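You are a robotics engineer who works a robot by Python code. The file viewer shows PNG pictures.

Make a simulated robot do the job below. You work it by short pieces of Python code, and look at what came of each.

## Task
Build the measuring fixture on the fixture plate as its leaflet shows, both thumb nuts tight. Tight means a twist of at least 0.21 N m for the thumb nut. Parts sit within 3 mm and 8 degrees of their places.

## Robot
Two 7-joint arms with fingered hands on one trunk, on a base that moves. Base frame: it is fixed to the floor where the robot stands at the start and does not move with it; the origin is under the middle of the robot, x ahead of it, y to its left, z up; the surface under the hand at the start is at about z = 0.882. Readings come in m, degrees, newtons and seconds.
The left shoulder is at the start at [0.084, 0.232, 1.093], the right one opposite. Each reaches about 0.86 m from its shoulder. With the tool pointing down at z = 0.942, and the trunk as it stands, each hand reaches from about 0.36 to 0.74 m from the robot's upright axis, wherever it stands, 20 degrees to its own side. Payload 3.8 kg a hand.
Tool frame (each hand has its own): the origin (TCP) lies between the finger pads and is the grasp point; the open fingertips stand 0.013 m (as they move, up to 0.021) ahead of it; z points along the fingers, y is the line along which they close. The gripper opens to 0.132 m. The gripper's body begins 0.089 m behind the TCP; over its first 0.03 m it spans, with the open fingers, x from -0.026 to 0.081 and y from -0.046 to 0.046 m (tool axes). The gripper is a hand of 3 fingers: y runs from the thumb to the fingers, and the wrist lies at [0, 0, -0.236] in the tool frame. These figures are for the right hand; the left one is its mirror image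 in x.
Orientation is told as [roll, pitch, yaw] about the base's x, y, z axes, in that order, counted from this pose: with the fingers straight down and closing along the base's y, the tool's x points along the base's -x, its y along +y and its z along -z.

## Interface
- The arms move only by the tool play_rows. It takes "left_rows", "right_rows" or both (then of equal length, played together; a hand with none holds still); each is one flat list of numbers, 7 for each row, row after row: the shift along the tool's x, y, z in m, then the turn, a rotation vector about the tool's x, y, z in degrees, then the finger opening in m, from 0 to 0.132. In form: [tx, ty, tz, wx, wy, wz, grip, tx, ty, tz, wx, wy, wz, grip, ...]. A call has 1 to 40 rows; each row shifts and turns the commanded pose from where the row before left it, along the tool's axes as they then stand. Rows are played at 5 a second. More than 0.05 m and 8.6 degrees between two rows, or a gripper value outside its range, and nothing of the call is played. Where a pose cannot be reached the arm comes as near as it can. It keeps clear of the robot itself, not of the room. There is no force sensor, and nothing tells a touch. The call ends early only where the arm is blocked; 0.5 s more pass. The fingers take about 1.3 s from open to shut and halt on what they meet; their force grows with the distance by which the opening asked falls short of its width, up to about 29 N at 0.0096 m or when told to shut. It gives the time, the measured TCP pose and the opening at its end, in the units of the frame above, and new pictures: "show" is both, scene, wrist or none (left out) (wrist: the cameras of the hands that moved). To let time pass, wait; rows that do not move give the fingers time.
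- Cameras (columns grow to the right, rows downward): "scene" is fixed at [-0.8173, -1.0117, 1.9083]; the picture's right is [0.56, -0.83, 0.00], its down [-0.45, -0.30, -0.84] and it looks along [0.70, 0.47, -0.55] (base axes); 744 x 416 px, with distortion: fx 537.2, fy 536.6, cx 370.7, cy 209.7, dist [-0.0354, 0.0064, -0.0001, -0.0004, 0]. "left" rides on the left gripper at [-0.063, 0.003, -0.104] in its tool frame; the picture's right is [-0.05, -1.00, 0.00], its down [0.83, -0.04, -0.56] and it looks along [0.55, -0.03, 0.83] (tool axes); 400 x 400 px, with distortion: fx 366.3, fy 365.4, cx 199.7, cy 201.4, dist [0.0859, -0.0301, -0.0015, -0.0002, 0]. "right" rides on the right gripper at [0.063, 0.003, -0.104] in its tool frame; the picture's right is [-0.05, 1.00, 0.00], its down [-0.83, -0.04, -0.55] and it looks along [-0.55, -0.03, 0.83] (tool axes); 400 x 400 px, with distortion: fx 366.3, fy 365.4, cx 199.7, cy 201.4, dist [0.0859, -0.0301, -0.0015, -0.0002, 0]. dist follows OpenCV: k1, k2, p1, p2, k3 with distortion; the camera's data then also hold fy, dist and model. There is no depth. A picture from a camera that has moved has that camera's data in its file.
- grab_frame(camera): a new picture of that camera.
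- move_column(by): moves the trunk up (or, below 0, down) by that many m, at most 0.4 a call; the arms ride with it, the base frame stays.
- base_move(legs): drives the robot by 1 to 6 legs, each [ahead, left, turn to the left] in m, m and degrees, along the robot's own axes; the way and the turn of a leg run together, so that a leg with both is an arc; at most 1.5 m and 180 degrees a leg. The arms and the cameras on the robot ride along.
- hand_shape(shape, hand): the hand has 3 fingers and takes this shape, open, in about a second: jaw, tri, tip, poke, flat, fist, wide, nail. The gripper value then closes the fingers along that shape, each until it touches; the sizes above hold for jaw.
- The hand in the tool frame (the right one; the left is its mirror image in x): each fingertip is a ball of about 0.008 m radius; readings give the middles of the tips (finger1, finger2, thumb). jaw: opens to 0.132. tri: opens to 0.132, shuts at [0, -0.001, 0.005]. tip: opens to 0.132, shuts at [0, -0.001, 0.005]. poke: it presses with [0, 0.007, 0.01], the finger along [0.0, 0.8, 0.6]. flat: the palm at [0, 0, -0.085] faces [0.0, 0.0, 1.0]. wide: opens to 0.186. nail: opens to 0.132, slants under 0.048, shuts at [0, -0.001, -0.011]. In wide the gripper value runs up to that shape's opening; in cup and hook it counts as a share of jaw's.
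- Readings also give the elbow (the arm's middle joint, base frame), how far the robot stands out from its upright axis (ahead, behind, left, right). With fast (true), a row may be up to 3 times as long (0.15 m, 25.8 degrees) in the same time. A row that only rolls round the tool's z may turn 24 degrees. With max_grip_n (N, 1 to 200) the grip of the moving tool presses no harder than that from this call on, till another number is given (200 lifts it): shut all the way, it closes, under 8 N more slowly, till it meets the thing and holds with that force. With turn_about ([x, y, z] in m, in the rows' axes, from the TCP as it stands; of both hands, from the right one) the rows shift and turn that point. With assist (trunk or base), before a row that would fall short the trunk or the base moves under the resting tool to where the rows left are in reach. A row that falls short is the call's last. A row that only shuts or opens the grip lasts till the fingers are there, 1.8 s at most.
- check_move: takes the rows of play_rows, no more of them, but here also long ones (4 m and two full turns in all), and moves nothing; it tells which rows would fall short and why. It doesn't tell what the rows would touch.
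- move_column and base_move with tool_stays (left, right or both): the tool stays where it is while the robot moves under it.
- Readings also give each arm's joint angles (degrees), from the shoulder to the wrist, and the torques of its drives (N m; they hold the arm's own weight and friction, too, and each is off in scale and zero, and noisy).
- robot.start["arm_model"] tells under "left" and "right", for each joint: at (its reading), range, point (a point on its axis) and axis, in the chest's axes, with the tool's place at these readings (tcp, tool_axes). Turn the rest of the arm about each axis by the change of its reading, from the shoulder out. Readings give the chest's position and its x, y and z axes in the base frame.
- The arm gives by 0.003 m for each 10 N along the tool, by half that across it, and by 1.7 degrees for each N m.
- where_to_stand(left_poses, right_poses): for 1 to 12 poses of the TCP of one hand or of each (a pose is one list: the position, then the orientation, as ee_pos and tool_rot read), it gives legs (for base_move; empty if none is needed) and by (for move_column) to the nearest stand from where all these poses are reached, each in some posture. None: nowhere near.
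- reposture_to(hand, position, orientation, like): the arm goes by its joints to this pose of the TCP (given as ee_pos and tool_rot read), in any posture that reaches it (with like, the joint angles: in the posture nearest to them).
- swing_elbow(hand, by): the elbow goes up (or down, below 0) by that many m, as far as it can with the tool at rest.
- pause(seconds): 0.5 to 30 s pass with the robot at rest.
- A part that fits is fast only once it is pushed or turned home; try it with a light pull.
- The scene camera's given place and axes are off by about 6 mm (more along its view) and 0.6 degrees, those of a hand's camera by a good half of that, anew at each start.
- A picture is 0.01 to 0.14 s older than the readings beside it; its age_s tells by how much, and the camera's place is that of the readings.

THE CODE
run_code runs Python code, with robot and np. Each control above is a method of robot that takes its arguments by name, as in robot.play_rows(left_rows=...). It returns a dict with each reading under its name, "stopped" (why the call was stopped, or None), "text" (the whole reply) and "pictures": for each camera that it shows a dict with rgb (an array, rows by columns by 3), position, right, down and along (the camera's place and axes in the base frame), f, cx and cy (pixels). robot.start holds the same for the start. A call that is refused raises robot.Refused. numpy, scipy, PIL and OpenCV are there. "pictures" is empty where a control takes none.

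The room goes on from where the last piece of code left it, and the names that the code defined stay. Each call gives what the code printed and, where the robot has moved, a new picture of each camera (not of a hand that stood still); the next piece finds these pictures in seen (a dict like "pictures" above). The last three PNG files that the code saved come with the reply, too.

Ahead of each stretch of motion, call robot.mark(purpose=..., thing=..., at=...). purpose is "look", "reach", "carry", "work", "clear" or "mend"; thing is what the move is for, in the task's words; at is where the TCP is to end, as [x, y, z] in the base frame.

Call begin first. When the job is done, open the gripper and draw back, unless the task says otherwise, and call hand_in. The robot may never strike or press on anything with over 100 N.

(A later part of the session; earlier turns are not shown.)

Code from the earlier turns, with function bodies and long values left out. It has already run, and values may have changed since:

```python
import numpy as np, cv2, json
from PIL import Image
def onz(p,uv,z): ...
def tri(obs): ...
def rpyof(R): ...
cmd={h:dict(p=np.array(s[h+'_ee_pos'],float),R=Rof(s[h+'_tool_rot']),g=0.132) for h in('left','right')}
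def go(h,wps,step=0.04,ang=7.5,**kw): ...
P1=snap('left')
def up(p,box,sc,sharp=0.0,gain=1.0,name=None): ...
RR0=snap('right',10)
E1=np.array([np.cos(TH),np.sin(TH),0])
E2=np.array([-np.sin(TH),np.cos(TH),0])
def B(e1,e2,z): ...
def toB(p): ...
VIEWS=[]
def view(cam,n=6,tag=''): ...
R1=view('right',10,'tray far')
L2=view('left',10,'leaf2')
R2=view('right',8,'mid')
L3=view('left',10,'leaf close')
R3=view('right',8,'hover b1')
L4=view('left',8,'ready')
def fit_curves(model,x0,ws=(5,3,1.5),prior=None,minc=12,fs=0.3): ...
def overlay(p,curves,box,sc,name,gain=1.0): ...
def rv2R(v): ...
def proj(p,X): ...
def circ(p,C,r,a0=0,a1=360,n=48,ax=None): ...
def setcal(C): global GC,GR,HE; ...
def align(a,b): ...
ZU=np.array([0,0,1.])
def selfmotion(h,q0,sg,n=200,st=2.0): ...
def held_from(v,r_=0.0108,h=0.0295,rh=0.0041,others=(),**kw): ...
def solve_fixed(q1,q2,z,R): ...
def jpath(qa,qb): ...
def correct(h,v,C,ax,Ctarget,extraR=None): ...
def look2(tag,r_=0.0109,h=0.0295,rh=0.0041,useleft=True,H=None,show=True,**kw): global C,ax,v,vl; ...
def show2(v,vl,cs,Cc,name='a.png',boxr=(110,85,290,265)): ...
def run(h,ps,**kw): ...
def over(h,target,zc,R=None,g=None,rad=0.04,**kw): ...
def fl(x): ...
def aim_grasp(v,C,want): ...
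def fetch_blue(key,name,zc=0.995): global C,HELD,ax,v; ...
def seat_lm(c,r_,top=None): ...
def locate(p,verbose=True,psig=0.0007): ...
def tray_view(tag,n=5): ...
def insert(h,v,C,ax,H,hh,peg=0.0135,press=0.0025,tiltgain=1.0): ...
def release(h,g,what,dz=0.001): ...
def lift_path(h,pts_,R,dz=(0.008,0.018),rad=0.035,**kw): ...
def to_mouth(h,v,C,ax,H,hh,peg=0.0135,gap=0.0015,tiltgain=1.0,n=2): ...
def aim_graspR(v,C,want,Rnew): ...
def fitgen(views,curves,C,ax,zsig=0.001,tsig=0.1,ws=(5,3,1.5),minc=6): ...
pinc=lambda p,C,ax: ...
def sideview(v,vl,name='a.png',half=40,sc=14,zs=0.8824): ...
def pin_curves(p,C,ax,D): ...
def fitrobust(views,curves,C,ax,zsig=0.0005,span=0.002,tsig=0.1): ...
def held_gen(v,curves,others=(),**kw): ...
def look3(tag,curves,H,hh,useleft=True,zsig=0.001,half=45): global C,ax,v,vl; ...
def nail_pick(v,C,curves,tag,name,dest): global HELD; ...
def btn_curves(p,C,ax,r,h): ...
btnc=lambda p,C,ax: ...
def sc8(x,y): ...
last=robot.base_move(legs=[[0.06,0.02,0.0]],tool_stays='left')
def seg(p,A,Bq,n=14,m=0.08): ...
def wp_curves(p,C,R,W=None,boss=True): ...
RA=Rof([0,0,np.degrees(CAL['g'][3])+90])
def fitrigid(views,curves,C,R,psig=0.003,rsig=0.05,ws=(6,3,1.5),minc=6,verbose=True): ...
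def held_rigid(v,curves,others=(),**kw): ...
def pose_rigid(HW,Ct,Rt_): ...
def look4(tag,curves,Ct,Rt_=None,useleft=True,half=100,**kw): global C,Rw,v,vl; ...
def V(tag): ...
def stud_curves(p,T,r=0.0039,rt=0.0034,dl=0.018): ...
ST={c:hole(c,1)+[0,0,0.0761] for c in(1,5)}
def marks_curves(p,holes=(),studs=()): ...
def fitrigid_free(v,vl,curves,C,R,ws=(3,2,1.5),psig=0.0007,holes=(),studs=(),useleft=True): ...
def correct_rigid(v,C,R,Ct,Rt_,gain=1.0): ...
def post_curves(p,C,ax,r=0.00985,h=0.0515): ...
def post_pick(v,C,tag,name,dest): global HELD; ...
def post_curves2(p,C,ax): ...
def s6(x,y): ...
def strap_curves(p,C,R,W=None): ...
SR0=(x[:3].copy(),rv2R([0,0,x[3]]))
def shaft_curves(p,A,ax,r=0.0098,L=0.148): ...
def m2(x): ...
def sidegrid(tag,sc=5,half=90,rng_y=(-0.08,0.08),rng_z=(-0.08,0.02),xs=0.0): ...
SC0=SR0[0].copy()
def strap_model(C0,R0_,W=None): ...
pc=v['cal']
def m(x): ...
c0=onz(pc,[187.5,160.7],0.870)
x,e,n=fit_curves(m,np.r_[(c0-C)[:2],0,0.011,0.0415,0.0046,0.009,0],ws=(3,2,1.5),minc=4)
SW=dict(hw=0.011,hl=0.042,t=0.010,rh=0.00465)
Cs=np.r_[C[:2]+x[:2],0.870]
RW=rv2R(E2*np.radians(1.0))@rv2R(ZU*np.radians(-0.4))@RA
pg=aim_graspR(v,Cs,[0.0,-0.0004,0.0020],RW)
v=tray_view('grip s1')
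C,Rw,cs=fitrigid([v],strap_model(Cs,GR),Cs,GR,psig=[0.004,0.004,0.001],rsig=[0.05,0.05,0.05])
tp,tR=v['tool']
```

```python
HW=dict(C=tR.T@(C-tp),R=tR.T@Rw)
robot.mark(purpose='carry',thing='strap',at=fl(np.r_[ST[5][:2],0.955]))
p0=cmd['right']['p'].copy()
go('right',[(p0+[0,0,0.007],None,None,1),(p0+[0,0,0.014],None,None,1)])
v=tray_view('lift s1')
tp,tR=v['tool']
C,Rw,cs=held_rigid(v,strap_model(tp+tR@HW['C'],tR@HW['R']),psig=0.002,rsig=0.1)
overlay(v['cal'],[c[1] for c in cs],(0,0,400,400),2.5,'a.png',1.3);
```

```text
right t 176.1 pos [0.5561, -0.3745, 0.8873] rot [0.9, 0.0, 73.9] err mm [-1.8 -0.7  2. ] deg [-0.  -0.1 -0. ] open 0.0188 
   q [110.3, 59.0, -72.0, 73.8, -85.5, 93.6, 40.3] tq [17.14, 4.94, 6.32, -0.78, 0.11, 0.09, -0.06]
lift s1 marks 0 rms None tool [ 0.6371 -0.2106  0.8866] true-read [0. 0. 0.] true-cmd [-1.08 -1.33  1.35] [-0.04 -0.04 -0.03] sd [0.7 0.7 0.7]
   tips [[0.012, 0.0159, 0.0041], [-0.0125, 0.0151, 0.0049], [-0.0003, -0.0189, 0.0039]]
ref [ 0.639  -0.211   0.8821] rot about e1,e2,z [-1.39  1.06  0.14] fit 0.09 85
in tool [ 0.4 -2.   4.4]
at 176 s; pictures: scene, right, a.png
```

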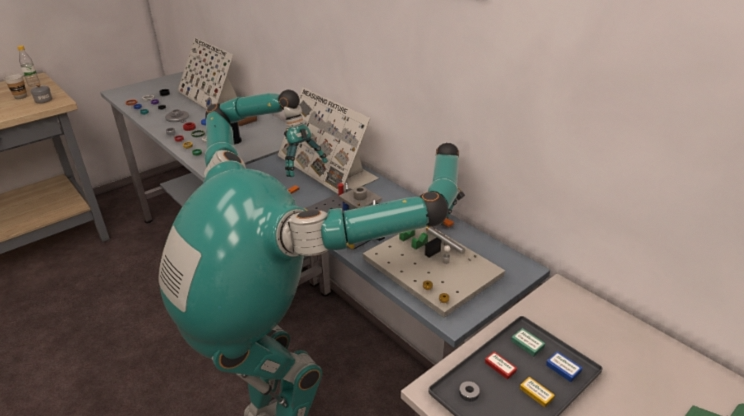

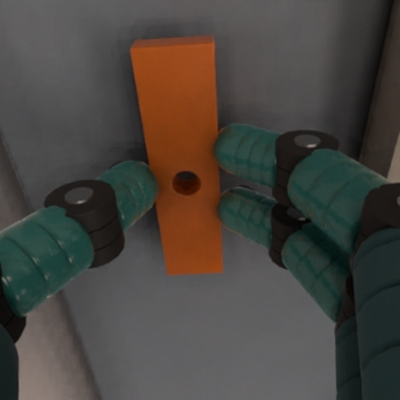

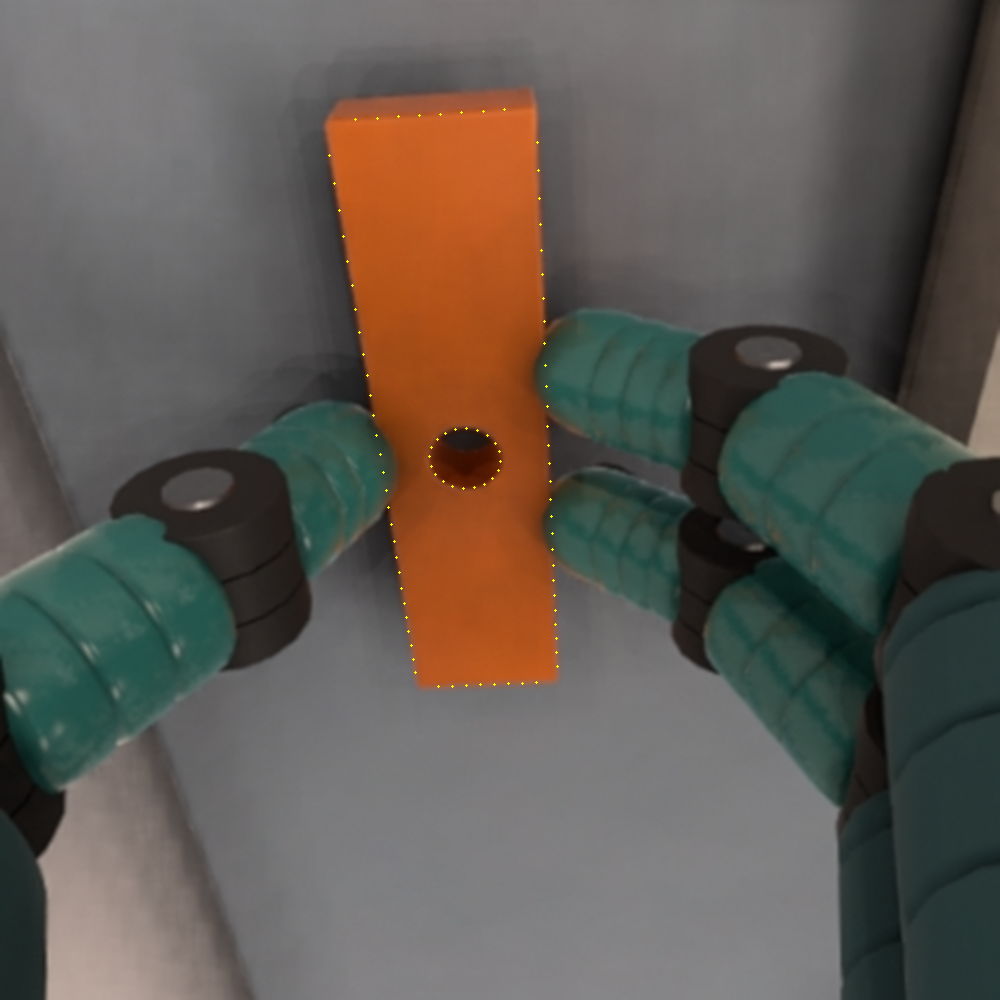

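```python
last=robot.pause(seconds=1.0)
v=tray_view('lift s1b')
tp,tR=v['tool']
C,Rw,cs=held_rigid(v,strap_model(tp+tR@HW['C'],tR@HW['R']),psig=0.002,rsig=0.1)
a=V('lift s1')['avg']; b=v['avg']
print(last['time_s'])
Image.fromarray(np.concatenate([up(V('grip s1'),(110,100,270,260),4,0,1.4),up(V('lift s1'),(110,100,270,260),4,0,1.4),up(v,(110,100,270,260),4,0,1.4)],1)).save('a.png')
```

```text
lift s1b marks 0 rms None tool [ 0.6372 -0.2103  0.8866] true-read [0. 0. 0.] true-cmd [-0.95 -1.09  1.35] [-0.04 -0.03 -0.02] sd [0.7 0.7 0.7]
   tips [[0.012, 0.0159, 0.0041], [-0.0125, 0.0151, 0.0049], [-0.0003, -0.0189, 0.0039]]
ref [ 0.6391 -0.2108  0.8821] rot about e1,e2,z [-1.44  1.    0.13] fit 0.09 85
in tool [ 0.4 -2.   4.4]
177.1
at 177 s; pictures: scene, a.png
```

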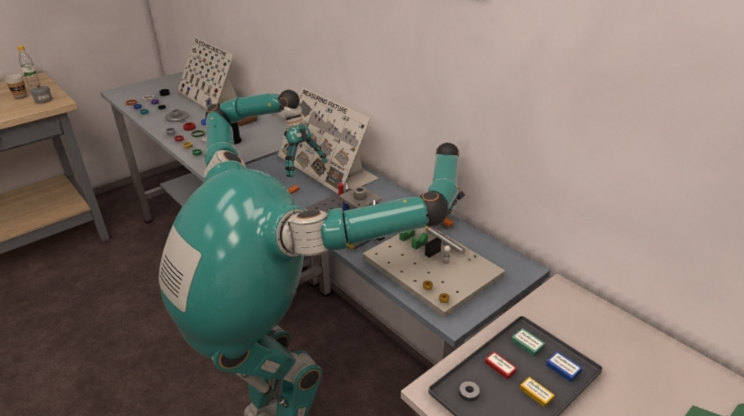

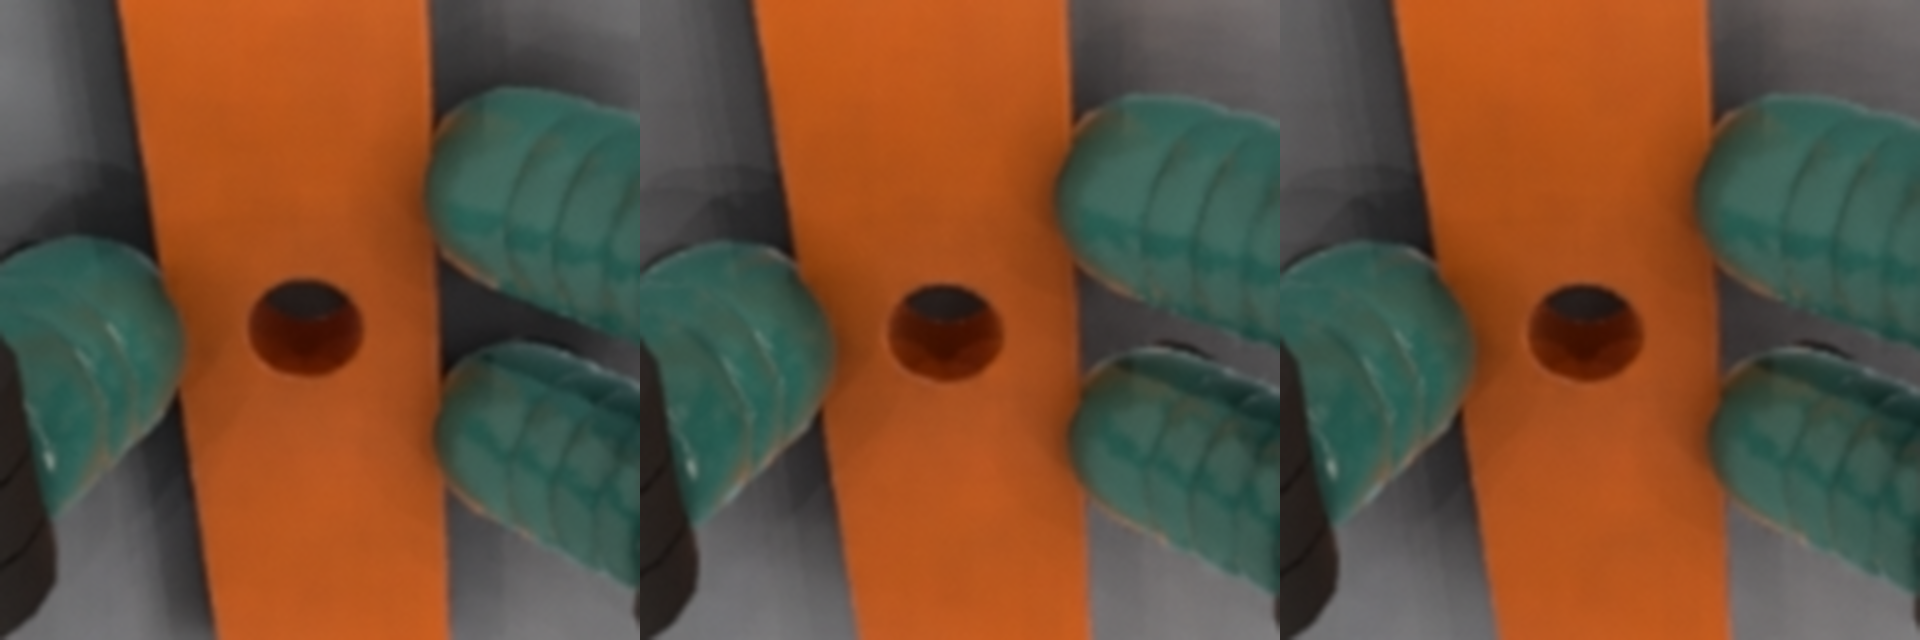

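```python
Ct=np.r_[ST[5][:2],0.9643+0.005+0.010]
pt,Rt=pose_rigid(HW,Ct,GR); pt=pt-B(-0.002,-0.0013,0.0005)
print(toB(pt),rpyof(Rt))
ps=over('right',pt,0.993,Rt,None,rad=0.05,vmax=0.032,acc=0.009)
run('right',ps)
tp,tR=pt,Rt
look4('hover s1',strap_model(Ct,GR),Ct,psig=0.002,rsig=0.05)
```

```text
[ 0.4598 -0.0662  0.9832] [-0.0152 -1.4014 73.7872]
right t 180.0 pos [0.4229, -0.1878, 0.9825] rot [0.1, -1.4, 73.9] err mm [-1.9  0.2 -0.7] deg [0.  0.1 0.1] open 0.0189 
   q [124.0, 58.7, -66.8, 110.5, -71.0, 97.5, 82.8] tq [13.32, 3.88, 6.39, -1.99, 0.09, -0.01, -0.02]
hover s1 marks 6 rms 0.4 tool [ 0.4578 -0.0667  0.9831] true-read [-0.5 -0.4  0. ] true-cmd [-1.94 -0.41 -0.11] [0.02 0.08 0.11] sd [0.14 0.06 0.1 ]
L hover s1 marks 18 rms 0.51 tool [0.3984 0.2188 0.9909] true-read [-0.7 -1.4 -0.3] true-cmd [ 0.01 -2.25  0.28] [-0.03  0.04 -0.1 ] sd [0.1  0.09 0.12]
tips [[0.012, 0.0159, 0.0041], [-0.0125, 0.0151, 0.0049], [-0.0003, -0.0189, 0.0039]]
ref [ 0.4598 -0.0672  0.9787] rot about e1,e2,z [0.08 1.02 0.17] fit 0.14 157
in tool [ 0.6 -2.   4.5]
err mm [ 0.06  0.71 -0.65]
at 180 s; pictures: scene, right, a.png
```

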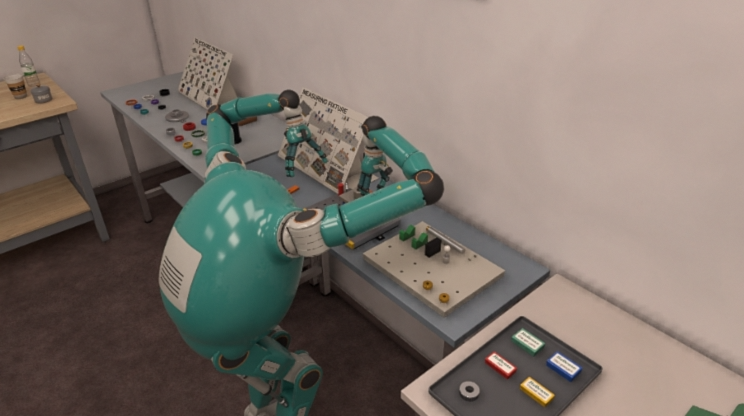

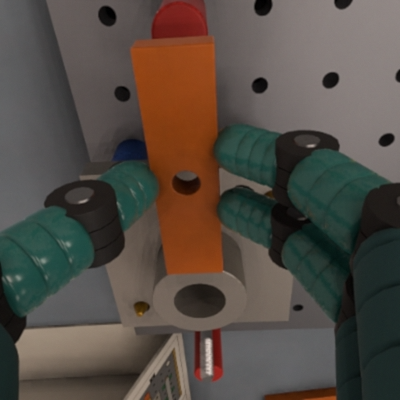

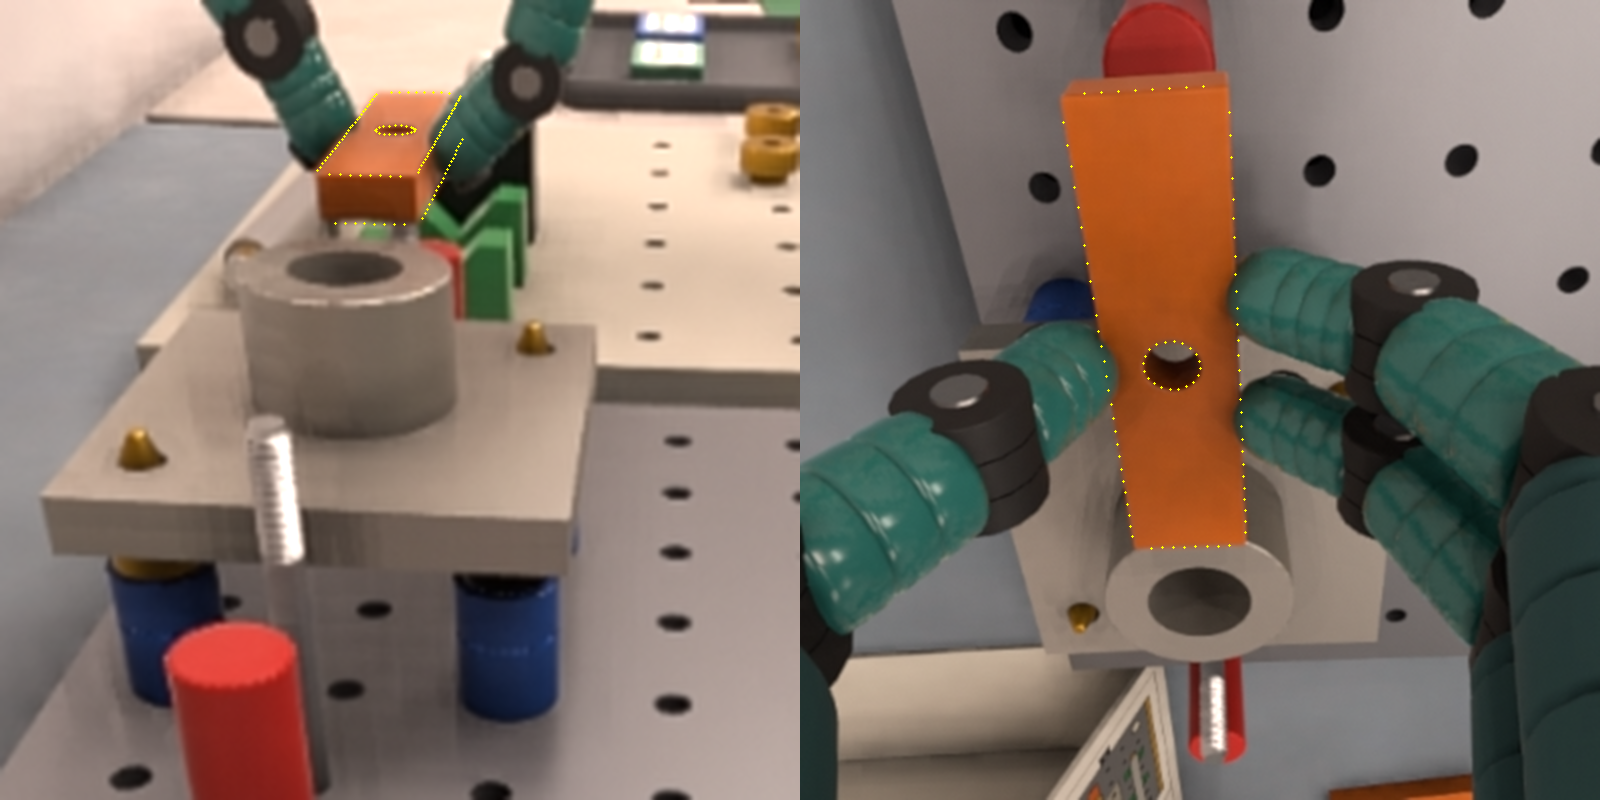

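```python
Ct=np.r_[ST[5][:2],0.9643+0.001]
p1,R1_=correct_rigid(v,C,Rw,Ct,GR,0.7)
go('right',[(p1+[0,0,0.0115],R1_,None,1),(p1+[0,0,0.008],None,None,1),(p1+[0,0,0.004],None,None,1),(p1,None,None,1)])
look4('mid s1',strap_model(Ct,GR),Ct,psig=0.002,rsig=0.05)
```

```text
right t 181.1 pos [0.423, -0.1883, 0.97] rot [-0.6, -1.4, 73.9] err mm [-1.5  0.3  0.1] deg [0.1 0.1 0.2] open 0.018 
   q [122.7, 58.9, -67.3, 112.2, -72.8, 96.1, 83.4] tq [13.97, 3.3, 6.04, -1.59, -0.03, -0.04, 0.09]
mid s1 marks 5 rms 0.46 tool [ 0.4576 -0.0674  0.9695] true-read [-0.6 -0.4 -0.3] true-cmd [-2.08 -0.44 -0.35] [0.1  0.15 0.27] sd [0.15 0.05 0.09]
L mid s1 marks 18 rms 0.52 tool [0.3984 0.2189 0.9909] true-read [-0.8 -1.4 -0.2] true-cmd [-0.05 -2.14  0.31] [-0.03  0.03 -0.09] sd [0.1  0.09 0.12]
tips [[0.012, 0.0166, 0.0057], [-0.0125, 0.0151, 0.0049], [-0.0003, -0.0189, 0.0039]]
ref [ 0.4595 -0.0679  0.965 ] rot about e1,e2,z [ 1.6  -0.24 -0.1 ] fit 0.16 145
in tool [ 0.6 -1.9  4.5]
err mm [-0.27  0.   -0.32]
at 181 s; pictures: scene, right, a.png
```

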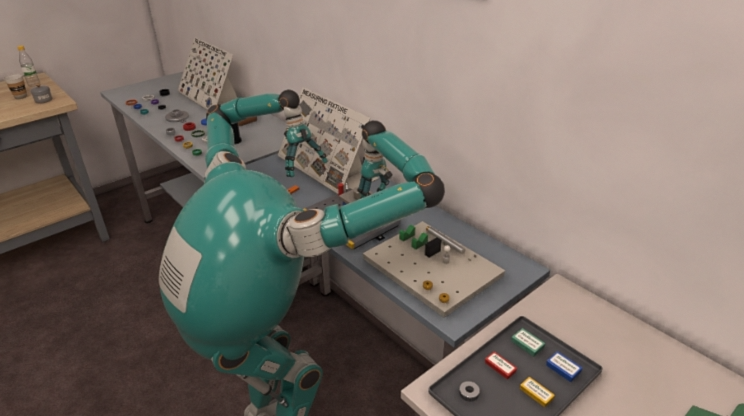

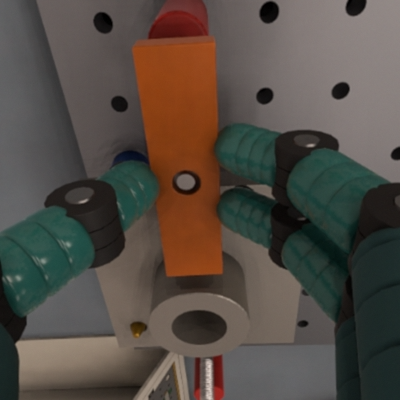

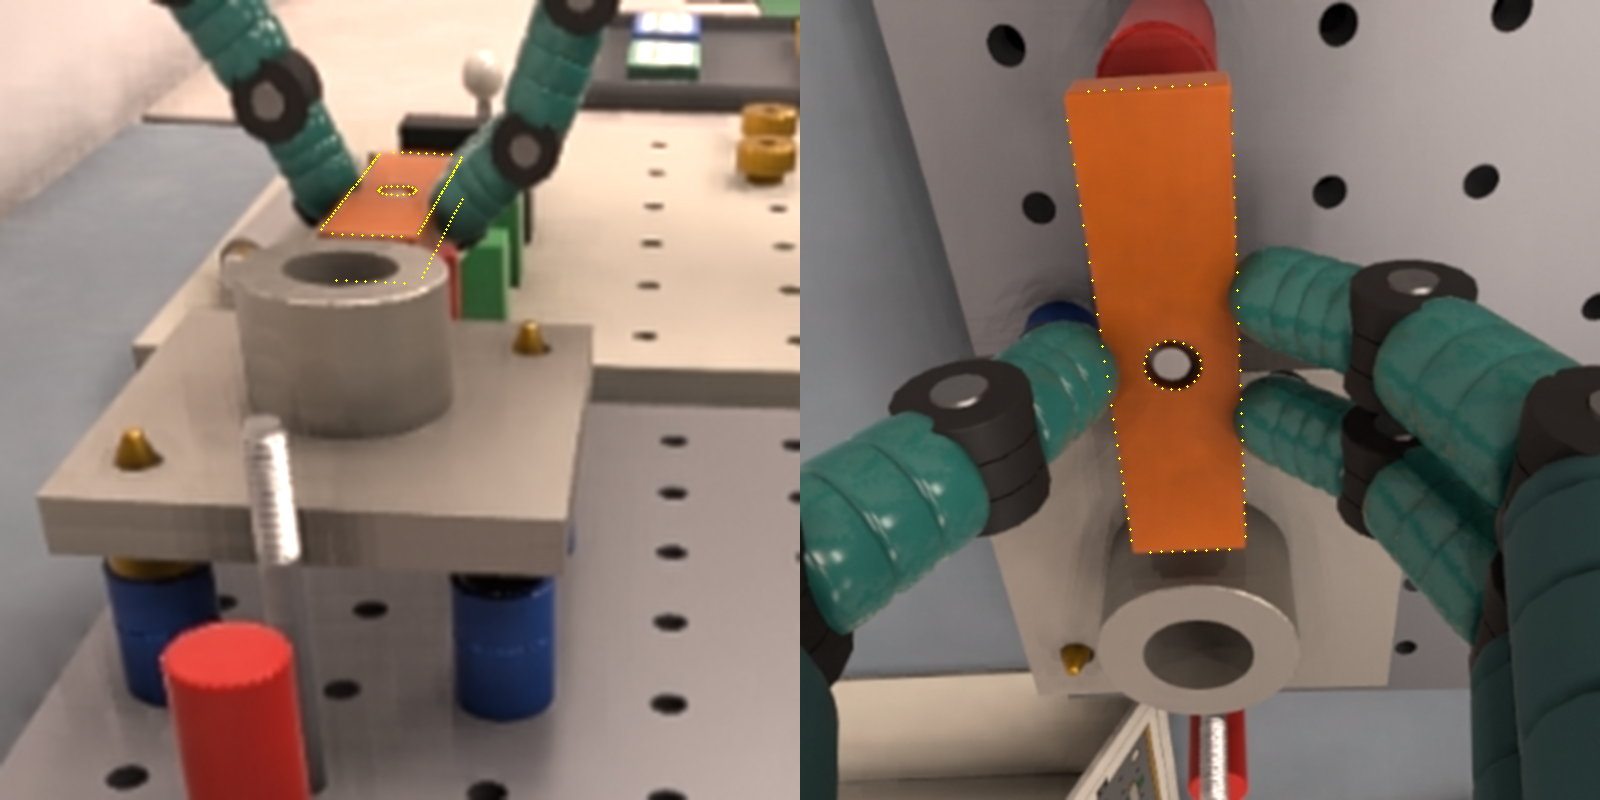

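```python
dz=C[2]-0.9502
p2=cmd['right']['p']-[0,0,dz+0.0006]+E1*0.0002
go('right',[(p2+[0,0,0.008],None,None,1),(p2+[0,0,0.003],None,None,1),(p2,None,None,1)])
Ct=np.r_[ST[5][:2],0.9502]
look4('seat s1',strap_model(Ct,GR),Ct,psig=0.002,rsig=0.05,useleft=False)
if abs(C[2]-0.9502)<0.0012:
    release('right',0.034,'strap',dz=0.0005)
    v=locate(view('right',5,'rel s1'))
    C,Rw,cs=fitrigid([v],strap_model(Ct,GR),Ct,GR,psig=0.002,rsig=[0.01,0.01,0.1])
    overlay(v['cal'],[c[1] for c in cs],(0,0,400,400),2.5,'b.png',1.3)
print(last['text'])
```

```text
right t 182.0 pos [0.4226, -0.1903, 0.9544] rot [-0.6, -1.4, 73.9] err mm [-2.1 -1.6 -0.1] deg [0.1 0.1 0.2] open 0.018 
   q [121.0, 59.0, -67.9, 113.3, -74.5, 94.8, 83.6] tq [13.86, 3.36, 5.6, -1.95, -0.12, 0.12, 0.03]
seat s1 marks 6 rms 1.33 tool [ 0.4577 -0.0683  0.9545] true-read [-0.5  1.   0.1] true-cmd [-2.13 -1.36  0.06] [0.17 0.   0.18] sd [0.11 0.04 0.08]
L seat s1 marks 18 rms 0.48 tool [0.3982 0.2188 0.9911] true-read [-0.7 -1.4 -0.2] true-cmd [-0.21 -2.17  0.49] [-0.01  0.01 -0.09] sd [0.1  0.1  0.12]
tips [[0.012, 0.0166, 0.0057], [-0.0125, 0.0151, 0.0049], [-0.0003, -0.0189, 0.0039]]
ref [ 0.4596 -0.0704  0.9507] rot about e1,e2,z [ 1.11  0.84 -0.07] fit 0.16 75
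in tool [ 2.2 -1.8  3.8]
err mm [-0.2  -2.49  0.48]
right t 183.6 pos [0.4228, -0.1903, 0.9543] rot [-0.6, -1.4, 73.9] err mm [-1.9 -1.6 -0.7] deg [0.1 0.1 0.2] open 0.0334 
   q [121.0, 59.0, -67.9, 113.3, -74.5, 94.8, 83.6] tq [13.71, 3.85, 6.03, -1.62, 0.02, 0.03, -0.01]
rel s1 marks 7 rms 1.48 tool [ 0.4579 -0.0682  0.9544] true-read [-0.5  1.   0.1] true-cmd [-1.95 -1.25 -0.58] [ 0.16 -0.07  0.13] sd [0.12 0.04 0.08]
ref [ 0.4597 -0.0683  0.9499] rot about e1,e2,z [-0.46 -0.04 -0.5 ] fit 0.09 97
time_s: 183.6
left_ee_pos: [0.4432, 0.1051, 0.9907]
left_tool_rot: [0.0, 20.1, 74.4]
left_opening: 0.1317
left_shape: jaw
left_fingertips: [[-0.0129, 0.0734, 0.0046], [0.0121, 0.0742, 0.0043], [-0.0001, -0.0748, 0.0034]]
left_joint angles: [86.3, 92.5, -28.8, 127.3, -58.5, 88.2, 64.0]
left_joint torques: [6.24, 7.83, 5.17, -1.36, -0.1, -0.06, -0.13]
left_elbow: [0.3852, 0.4516, 1.1207]
right_ee_pos: [0.4228, -0.1903, 0.9543]
right_tool_rot: [-0.6, -1.4, 73.9]
right_opening: 0.0334
right_shape: jaw
right_fingertips: [[0.0122, 0.025, 0.0055], [-0.0125, 0.0248, 0.0061], [-0.0001, -0.0261, 0.0038]]
right_joint angles: [121.0, 59.0, -67.9, 113.3, -74.5, 94.8, 83.6]
right_joint torques: [13.71, 3.85, 6.03, -1.62, 0.02, 0.03, -0.01]
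right_elbow: [0.2788, -0.4534, 1.1533]
right joints allow a turn about the tool's z of: [90.0, -260.0]
trunk travel left (down, up): [-0.373, 0.109]
robot x, y, heading: [0.0272, 0.0055, -15.7]
stands out: [0.503, 0.28, 0.593, 0.439]
chest position: [0.0659, -0.0041, 1.0693]
chest axes: [[0.8554, -0.2389, -0.4596], [0.269, 0.9631, 0.0], [0.4426, -0.1236, 0.8881]]
at 184 s; pictures: scene, right, a.png, b.png
```

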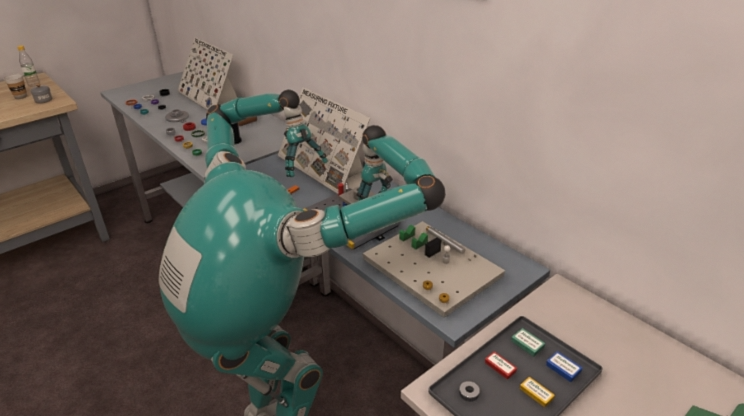

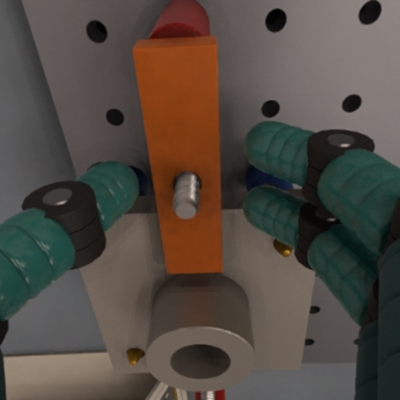

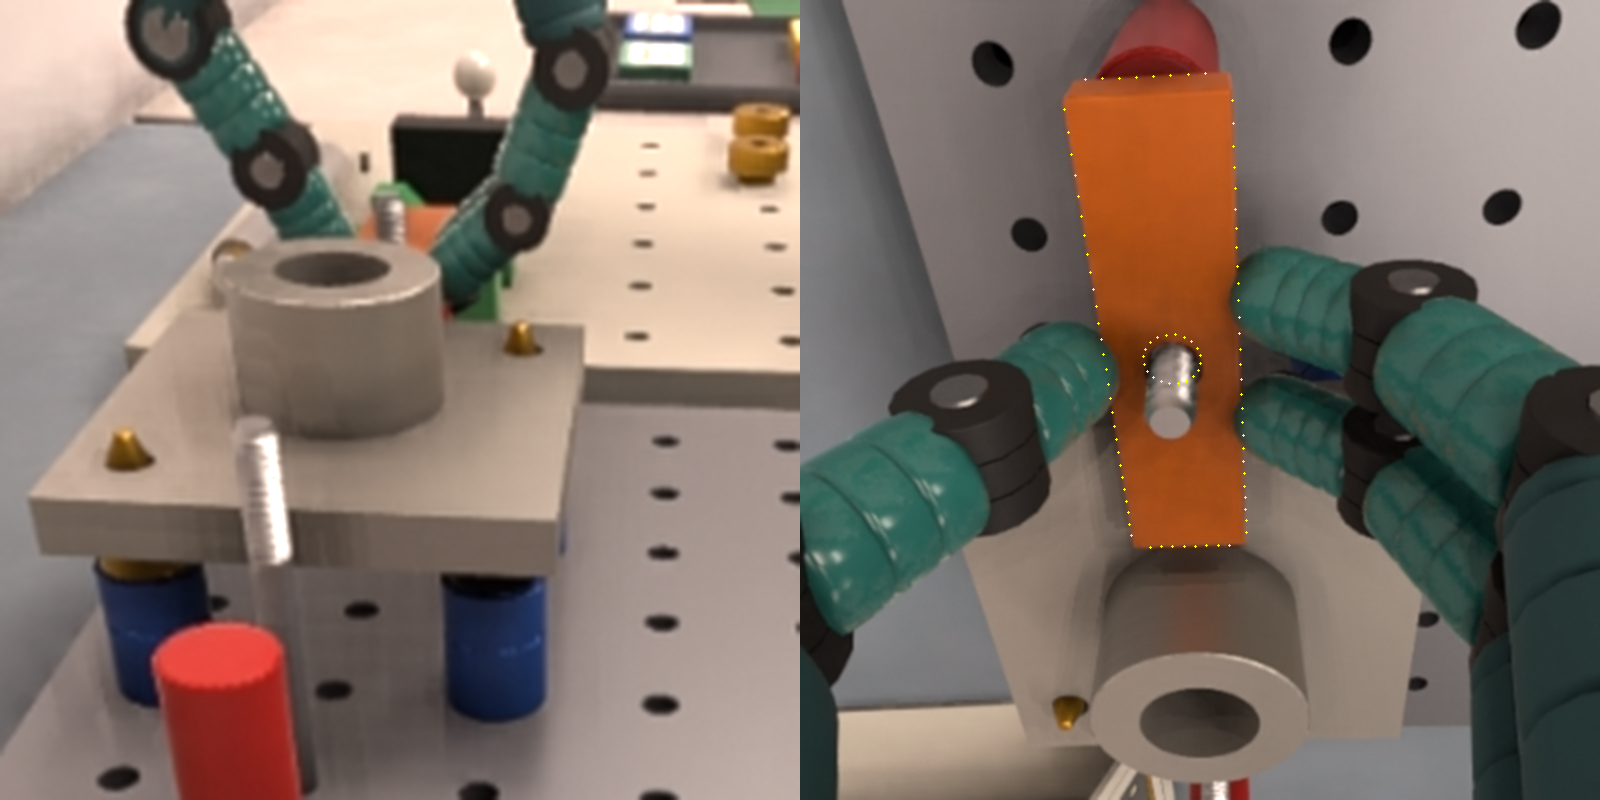

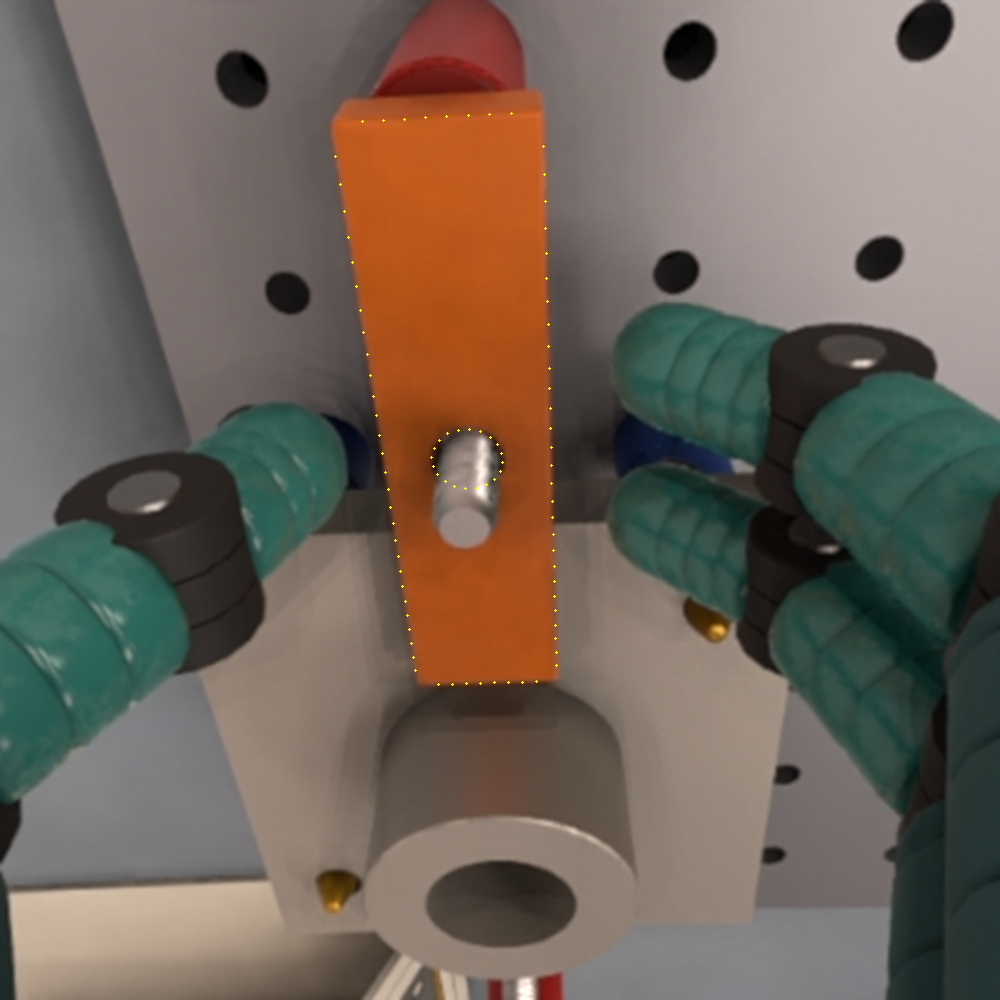

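```python
SL0=B(0.361,0.2975,0.8695)
cand=[]
for x_ in VIEWS+[RR0,R1,L2,R2,L3,R3,L4,P1]:
    if not isinstance(x_,dict) or 'cal' not in x_: continue
    pc=x_['cal']; d=SL0-pc['position']
    if d@pc['along']<0.05: continue
    u=proj(pc,SL0)
    if 10<u[0]<390 and 10<u[1]<390 and (d@pc['along'])/np.linalg.norm(d)>0.75: cand.append((np.linalg.norm(d),x_.get('tag'),u,x_))
cand.sort(key=lambda c:c[0]); print([(round(c[0],2),c[1],np.round(c[2])) for c in cand])
ims=[]
for c in cand[:8]:
    u=np.clip(c[2].astype(int),60,340); ims.append(up(c[3]['cal'],(u[0]-60,u[1]-60,u[0]+60,u[1]+60),4,0,1.3))
while len(ims)%4: ims.append(ims[0]*0)
Image.fromarray(np.concatenate([np.concatenate(ims[i:i+4],1) for i in range(0,len(ims),4)],0)).save('a.png')
N0=B(0.349,-0.424,0.893); cand2=[]
for x_ in VIEWS+[RR0,R1,L2,R2,L3,R3,L4,P1]:
    if not isinstance(x_,dict) or 'cal' not in x_: continue
    pc=x_['cal']; d=N0-pc['position']
    if d@pc['along']<0.05: continue
    u=proj(pc,N0)
    if 10<u[0]<390 and 10<u[1]<390 and (d@pc['along'])/np.linalg.norm(d)>0.75: cand2.append((np.linalg.norm(d),x_.get('tag'),u,x_))
cand2.sort(key=lambda c:c[0]); print([(round(c[0],2),c[1],np.round(c[2])) for c in cand2[:14]])
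ims=[]
for c in cand2[:12]:
    hh_=int(np.clip(366*0.03/c[0],20,70)); u=np.clip(c[2].astype(int),hh_,400-hh_); ims.append(cv2.resize(up(c[3]['cal'],(u[0]-hh_,u[1]-hh_,u[0]+hh_,u[1]+hh_),4,0,1.2),(440,440),interpolation=cv2.INTER_CUBIC))
while len(ims)%4: ims.append(ims[0]*0)
Image.fromarray(np.concatenate([np.concatenate(ims[i:i+4],1) for i in range(0,len(ims),4)],0)).save('b.png')
```

```text
[(np.float64(0.31), 'seat r1', array([343., 346.])), (np.float64(0.32), 'hover r1', array([334., 325.])), (np.float64(0.42), 'mid wp', array([317., 388.])), (np.float64(0.42), 'hover wp', array([310., 378.]))]
[(np.float64(0.1), 'lift k2', array([161.,  38.])), (np.float64(0.12), 'pre k2', array([166.,  24.])), (np.float64(0.18), 'pre r1', array([306., 139.])), (np.float64(0.19), 'lift r1', array([299., 132.])), (np.float64(0.21), 'pre r2', array([297., 233.])), (np.float64(0.21), 'lift r2', array([290., 227.])), (np.float64(0.35), 'tray far', array([197., 152.])), (np.float64(0.35), 'tray far', array([197., 152.])), (np.float64(0.75), 'L press2 20', array([157., 360.])), (np.float64(0.75), 'ready', array([157., 361.])), (np.float64(0.75), 'ready', array([157., 361.])), (np.float64(0.75), 'L press 20', array([157., 360.])), (np.float64(0.75), 'L grip b1', array([157., 360.])), (np.float64(0.76), 'L seat 20', array([157., 360.]))]
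at 184 s; pictures: a.png, b.png
```

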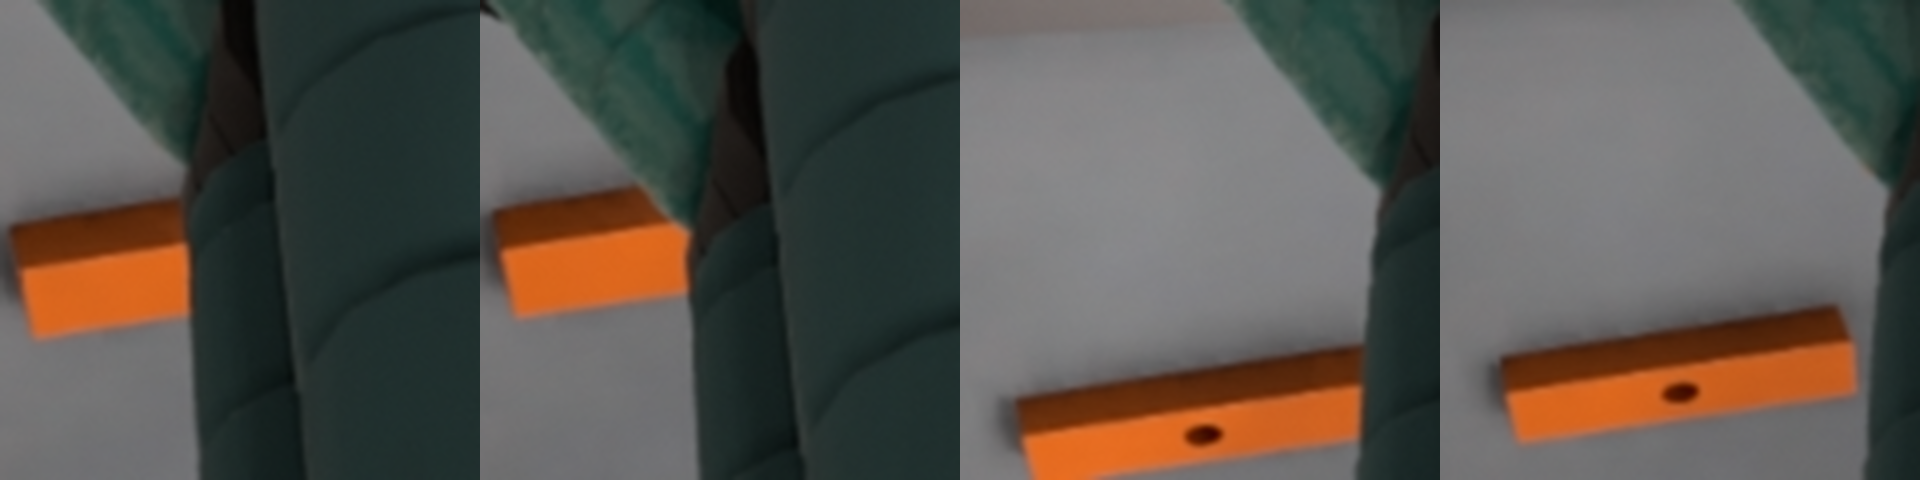

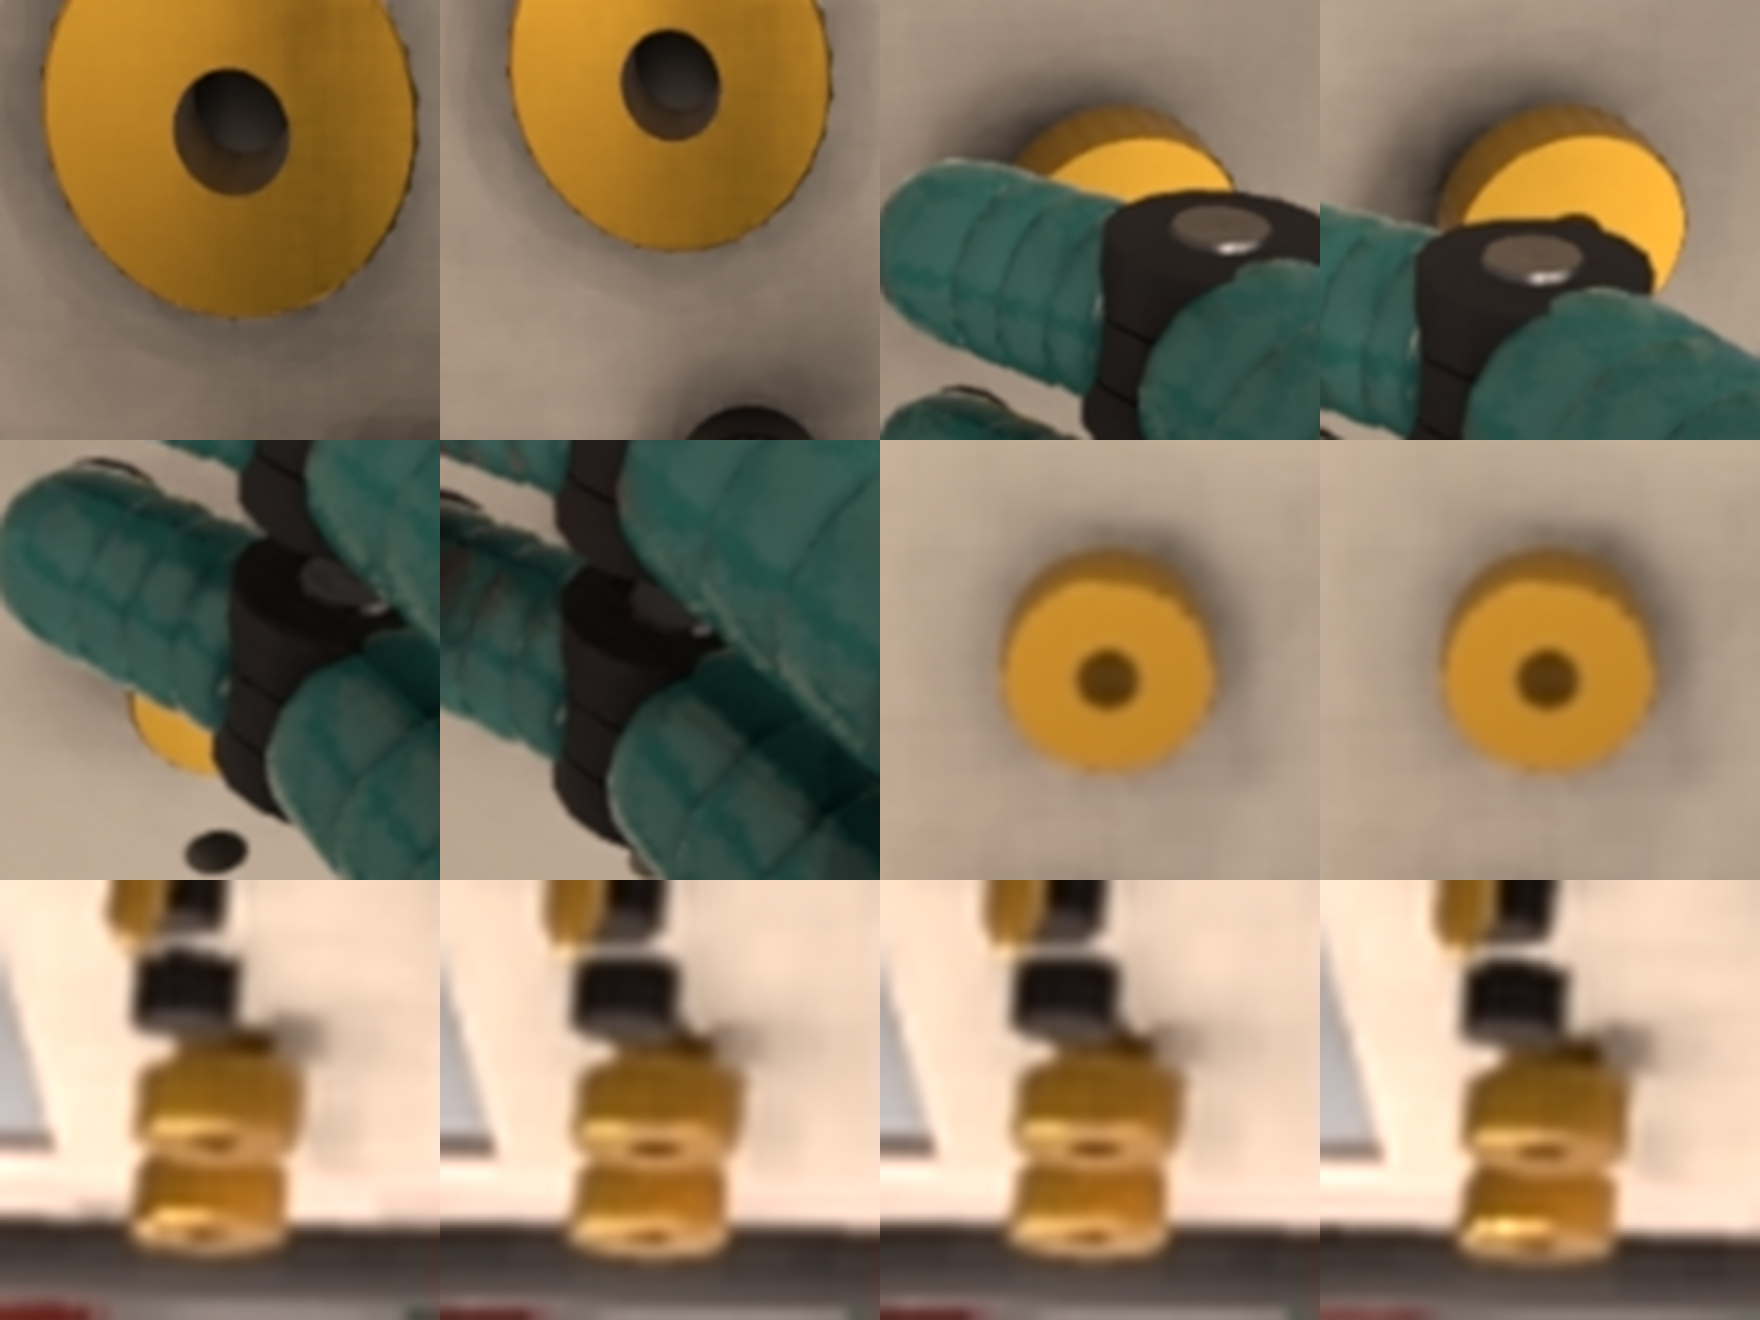

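```python
vs=[V('lift k2'),V('pre k2'),V('tray far')]
def nutm(x,vs_,C0):
    c=C0+x[:3]; out=[]
    for v_ in vs_:
        pc=v_['cal']
        for uv in (circ(pc,c,x[3],0,360,48),circ(pc,c,x[4],0,360,24)):
            out.append((pc,uv))
    return out
# first guess by triangulating the hole's middle
for v_ in vs: print(v_['tag'],toB(v_['cal']['position']))
def darkc(pc,u,r):
    a=pc['avg']; y,x=np.mgrid[0:400,0:400]; m=((x-u[0])**2+(y-u[1])**2<r*r)&(a[...,0]<0.62*np.percentile(a[...,0][((x-u[0])**2+(y-u[1])**2<(2*r)**2)],80))
    return np.array([x[m].mean(),y[m].mean()])
obs=[(vs[0]['cal'],darkc(vs[0]['cal'],[164,42],24)),(vs[1]['cal'],darkc(vs[1]['cal'],[170,27],21)),(vs[2]['cal'],darkc(vs[2]['cal'],[197,154],8))]
X,r_=tri(obs); print([o[1] for o in obs],toB(X),r_)
x,e,n=fit_curves(lambda x:nutm(x,vs,X),np.r_[0,0,0,0.014,0.0043],ws=(6,3,1.5),minc=8)
N1=X+x[:3]; print('nut1',toB(N1),x[3:]*1000,e,n)
A=[overlay(v_['cal'],[c[1] for c in nutm(x,[v_],X)],b,s_,None,1.2) for v_,b,s_ in zip(vs,[(90,0,240,150),(90,0,240,150),(160,110,235,185)],[4,4,8])]
Image.fromarray(np.concatenate(A,1)).save('a.png')
# side view from the left camera: average of many
ls=[x_ for x_ in VIEWS if x_['cam']=='left' and 'cal' in x_ and x_['tag'] in('L hover s1','L mid s1','L seat s1')]
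A=[]
for l in ls:
    pc=l['cal']; u=proj(pc,N1).astype(int); box=(u[0]-20,u[1]-20,u[0]+20,u[1]+20)
    cs=[proj(pc,np.array([np.r_[N1[:2],z]+E1*d for d in (-0.022,-0.02,-0.018,0.018,0.02,0.022)])) for z in (0.8824,0.8874,0.8924,0.8974,0.9024)]
    A.append(overlay(pc,cs,box,15,None,1.0)[::-1,::-1])
Image.fromarray(np.concatenate(A,1)).save('b.png')
```

```text
lift k2 [ 0.3398 -0.4407  0.9939]
pre k2 [ 0.3402 -0.4401  1.0114]
tray far [ 0.1959 -0.4137  1.2078]
[array([163.515 ,  41.7117]), array([169.287,  26.67 ]), array([196.5745, 153.1702])] [ 0.3479 -0.4241  0.8988] [array([ 0.2, -0.1]), array([-0.2,  0. ]), array([0., 0.])]
nut1 [ 0.3479 -0.424   0.8991] [13.8789  4.3317] 0.24883684242720655 184
at 184 s; pictures: a.png, b.png
```

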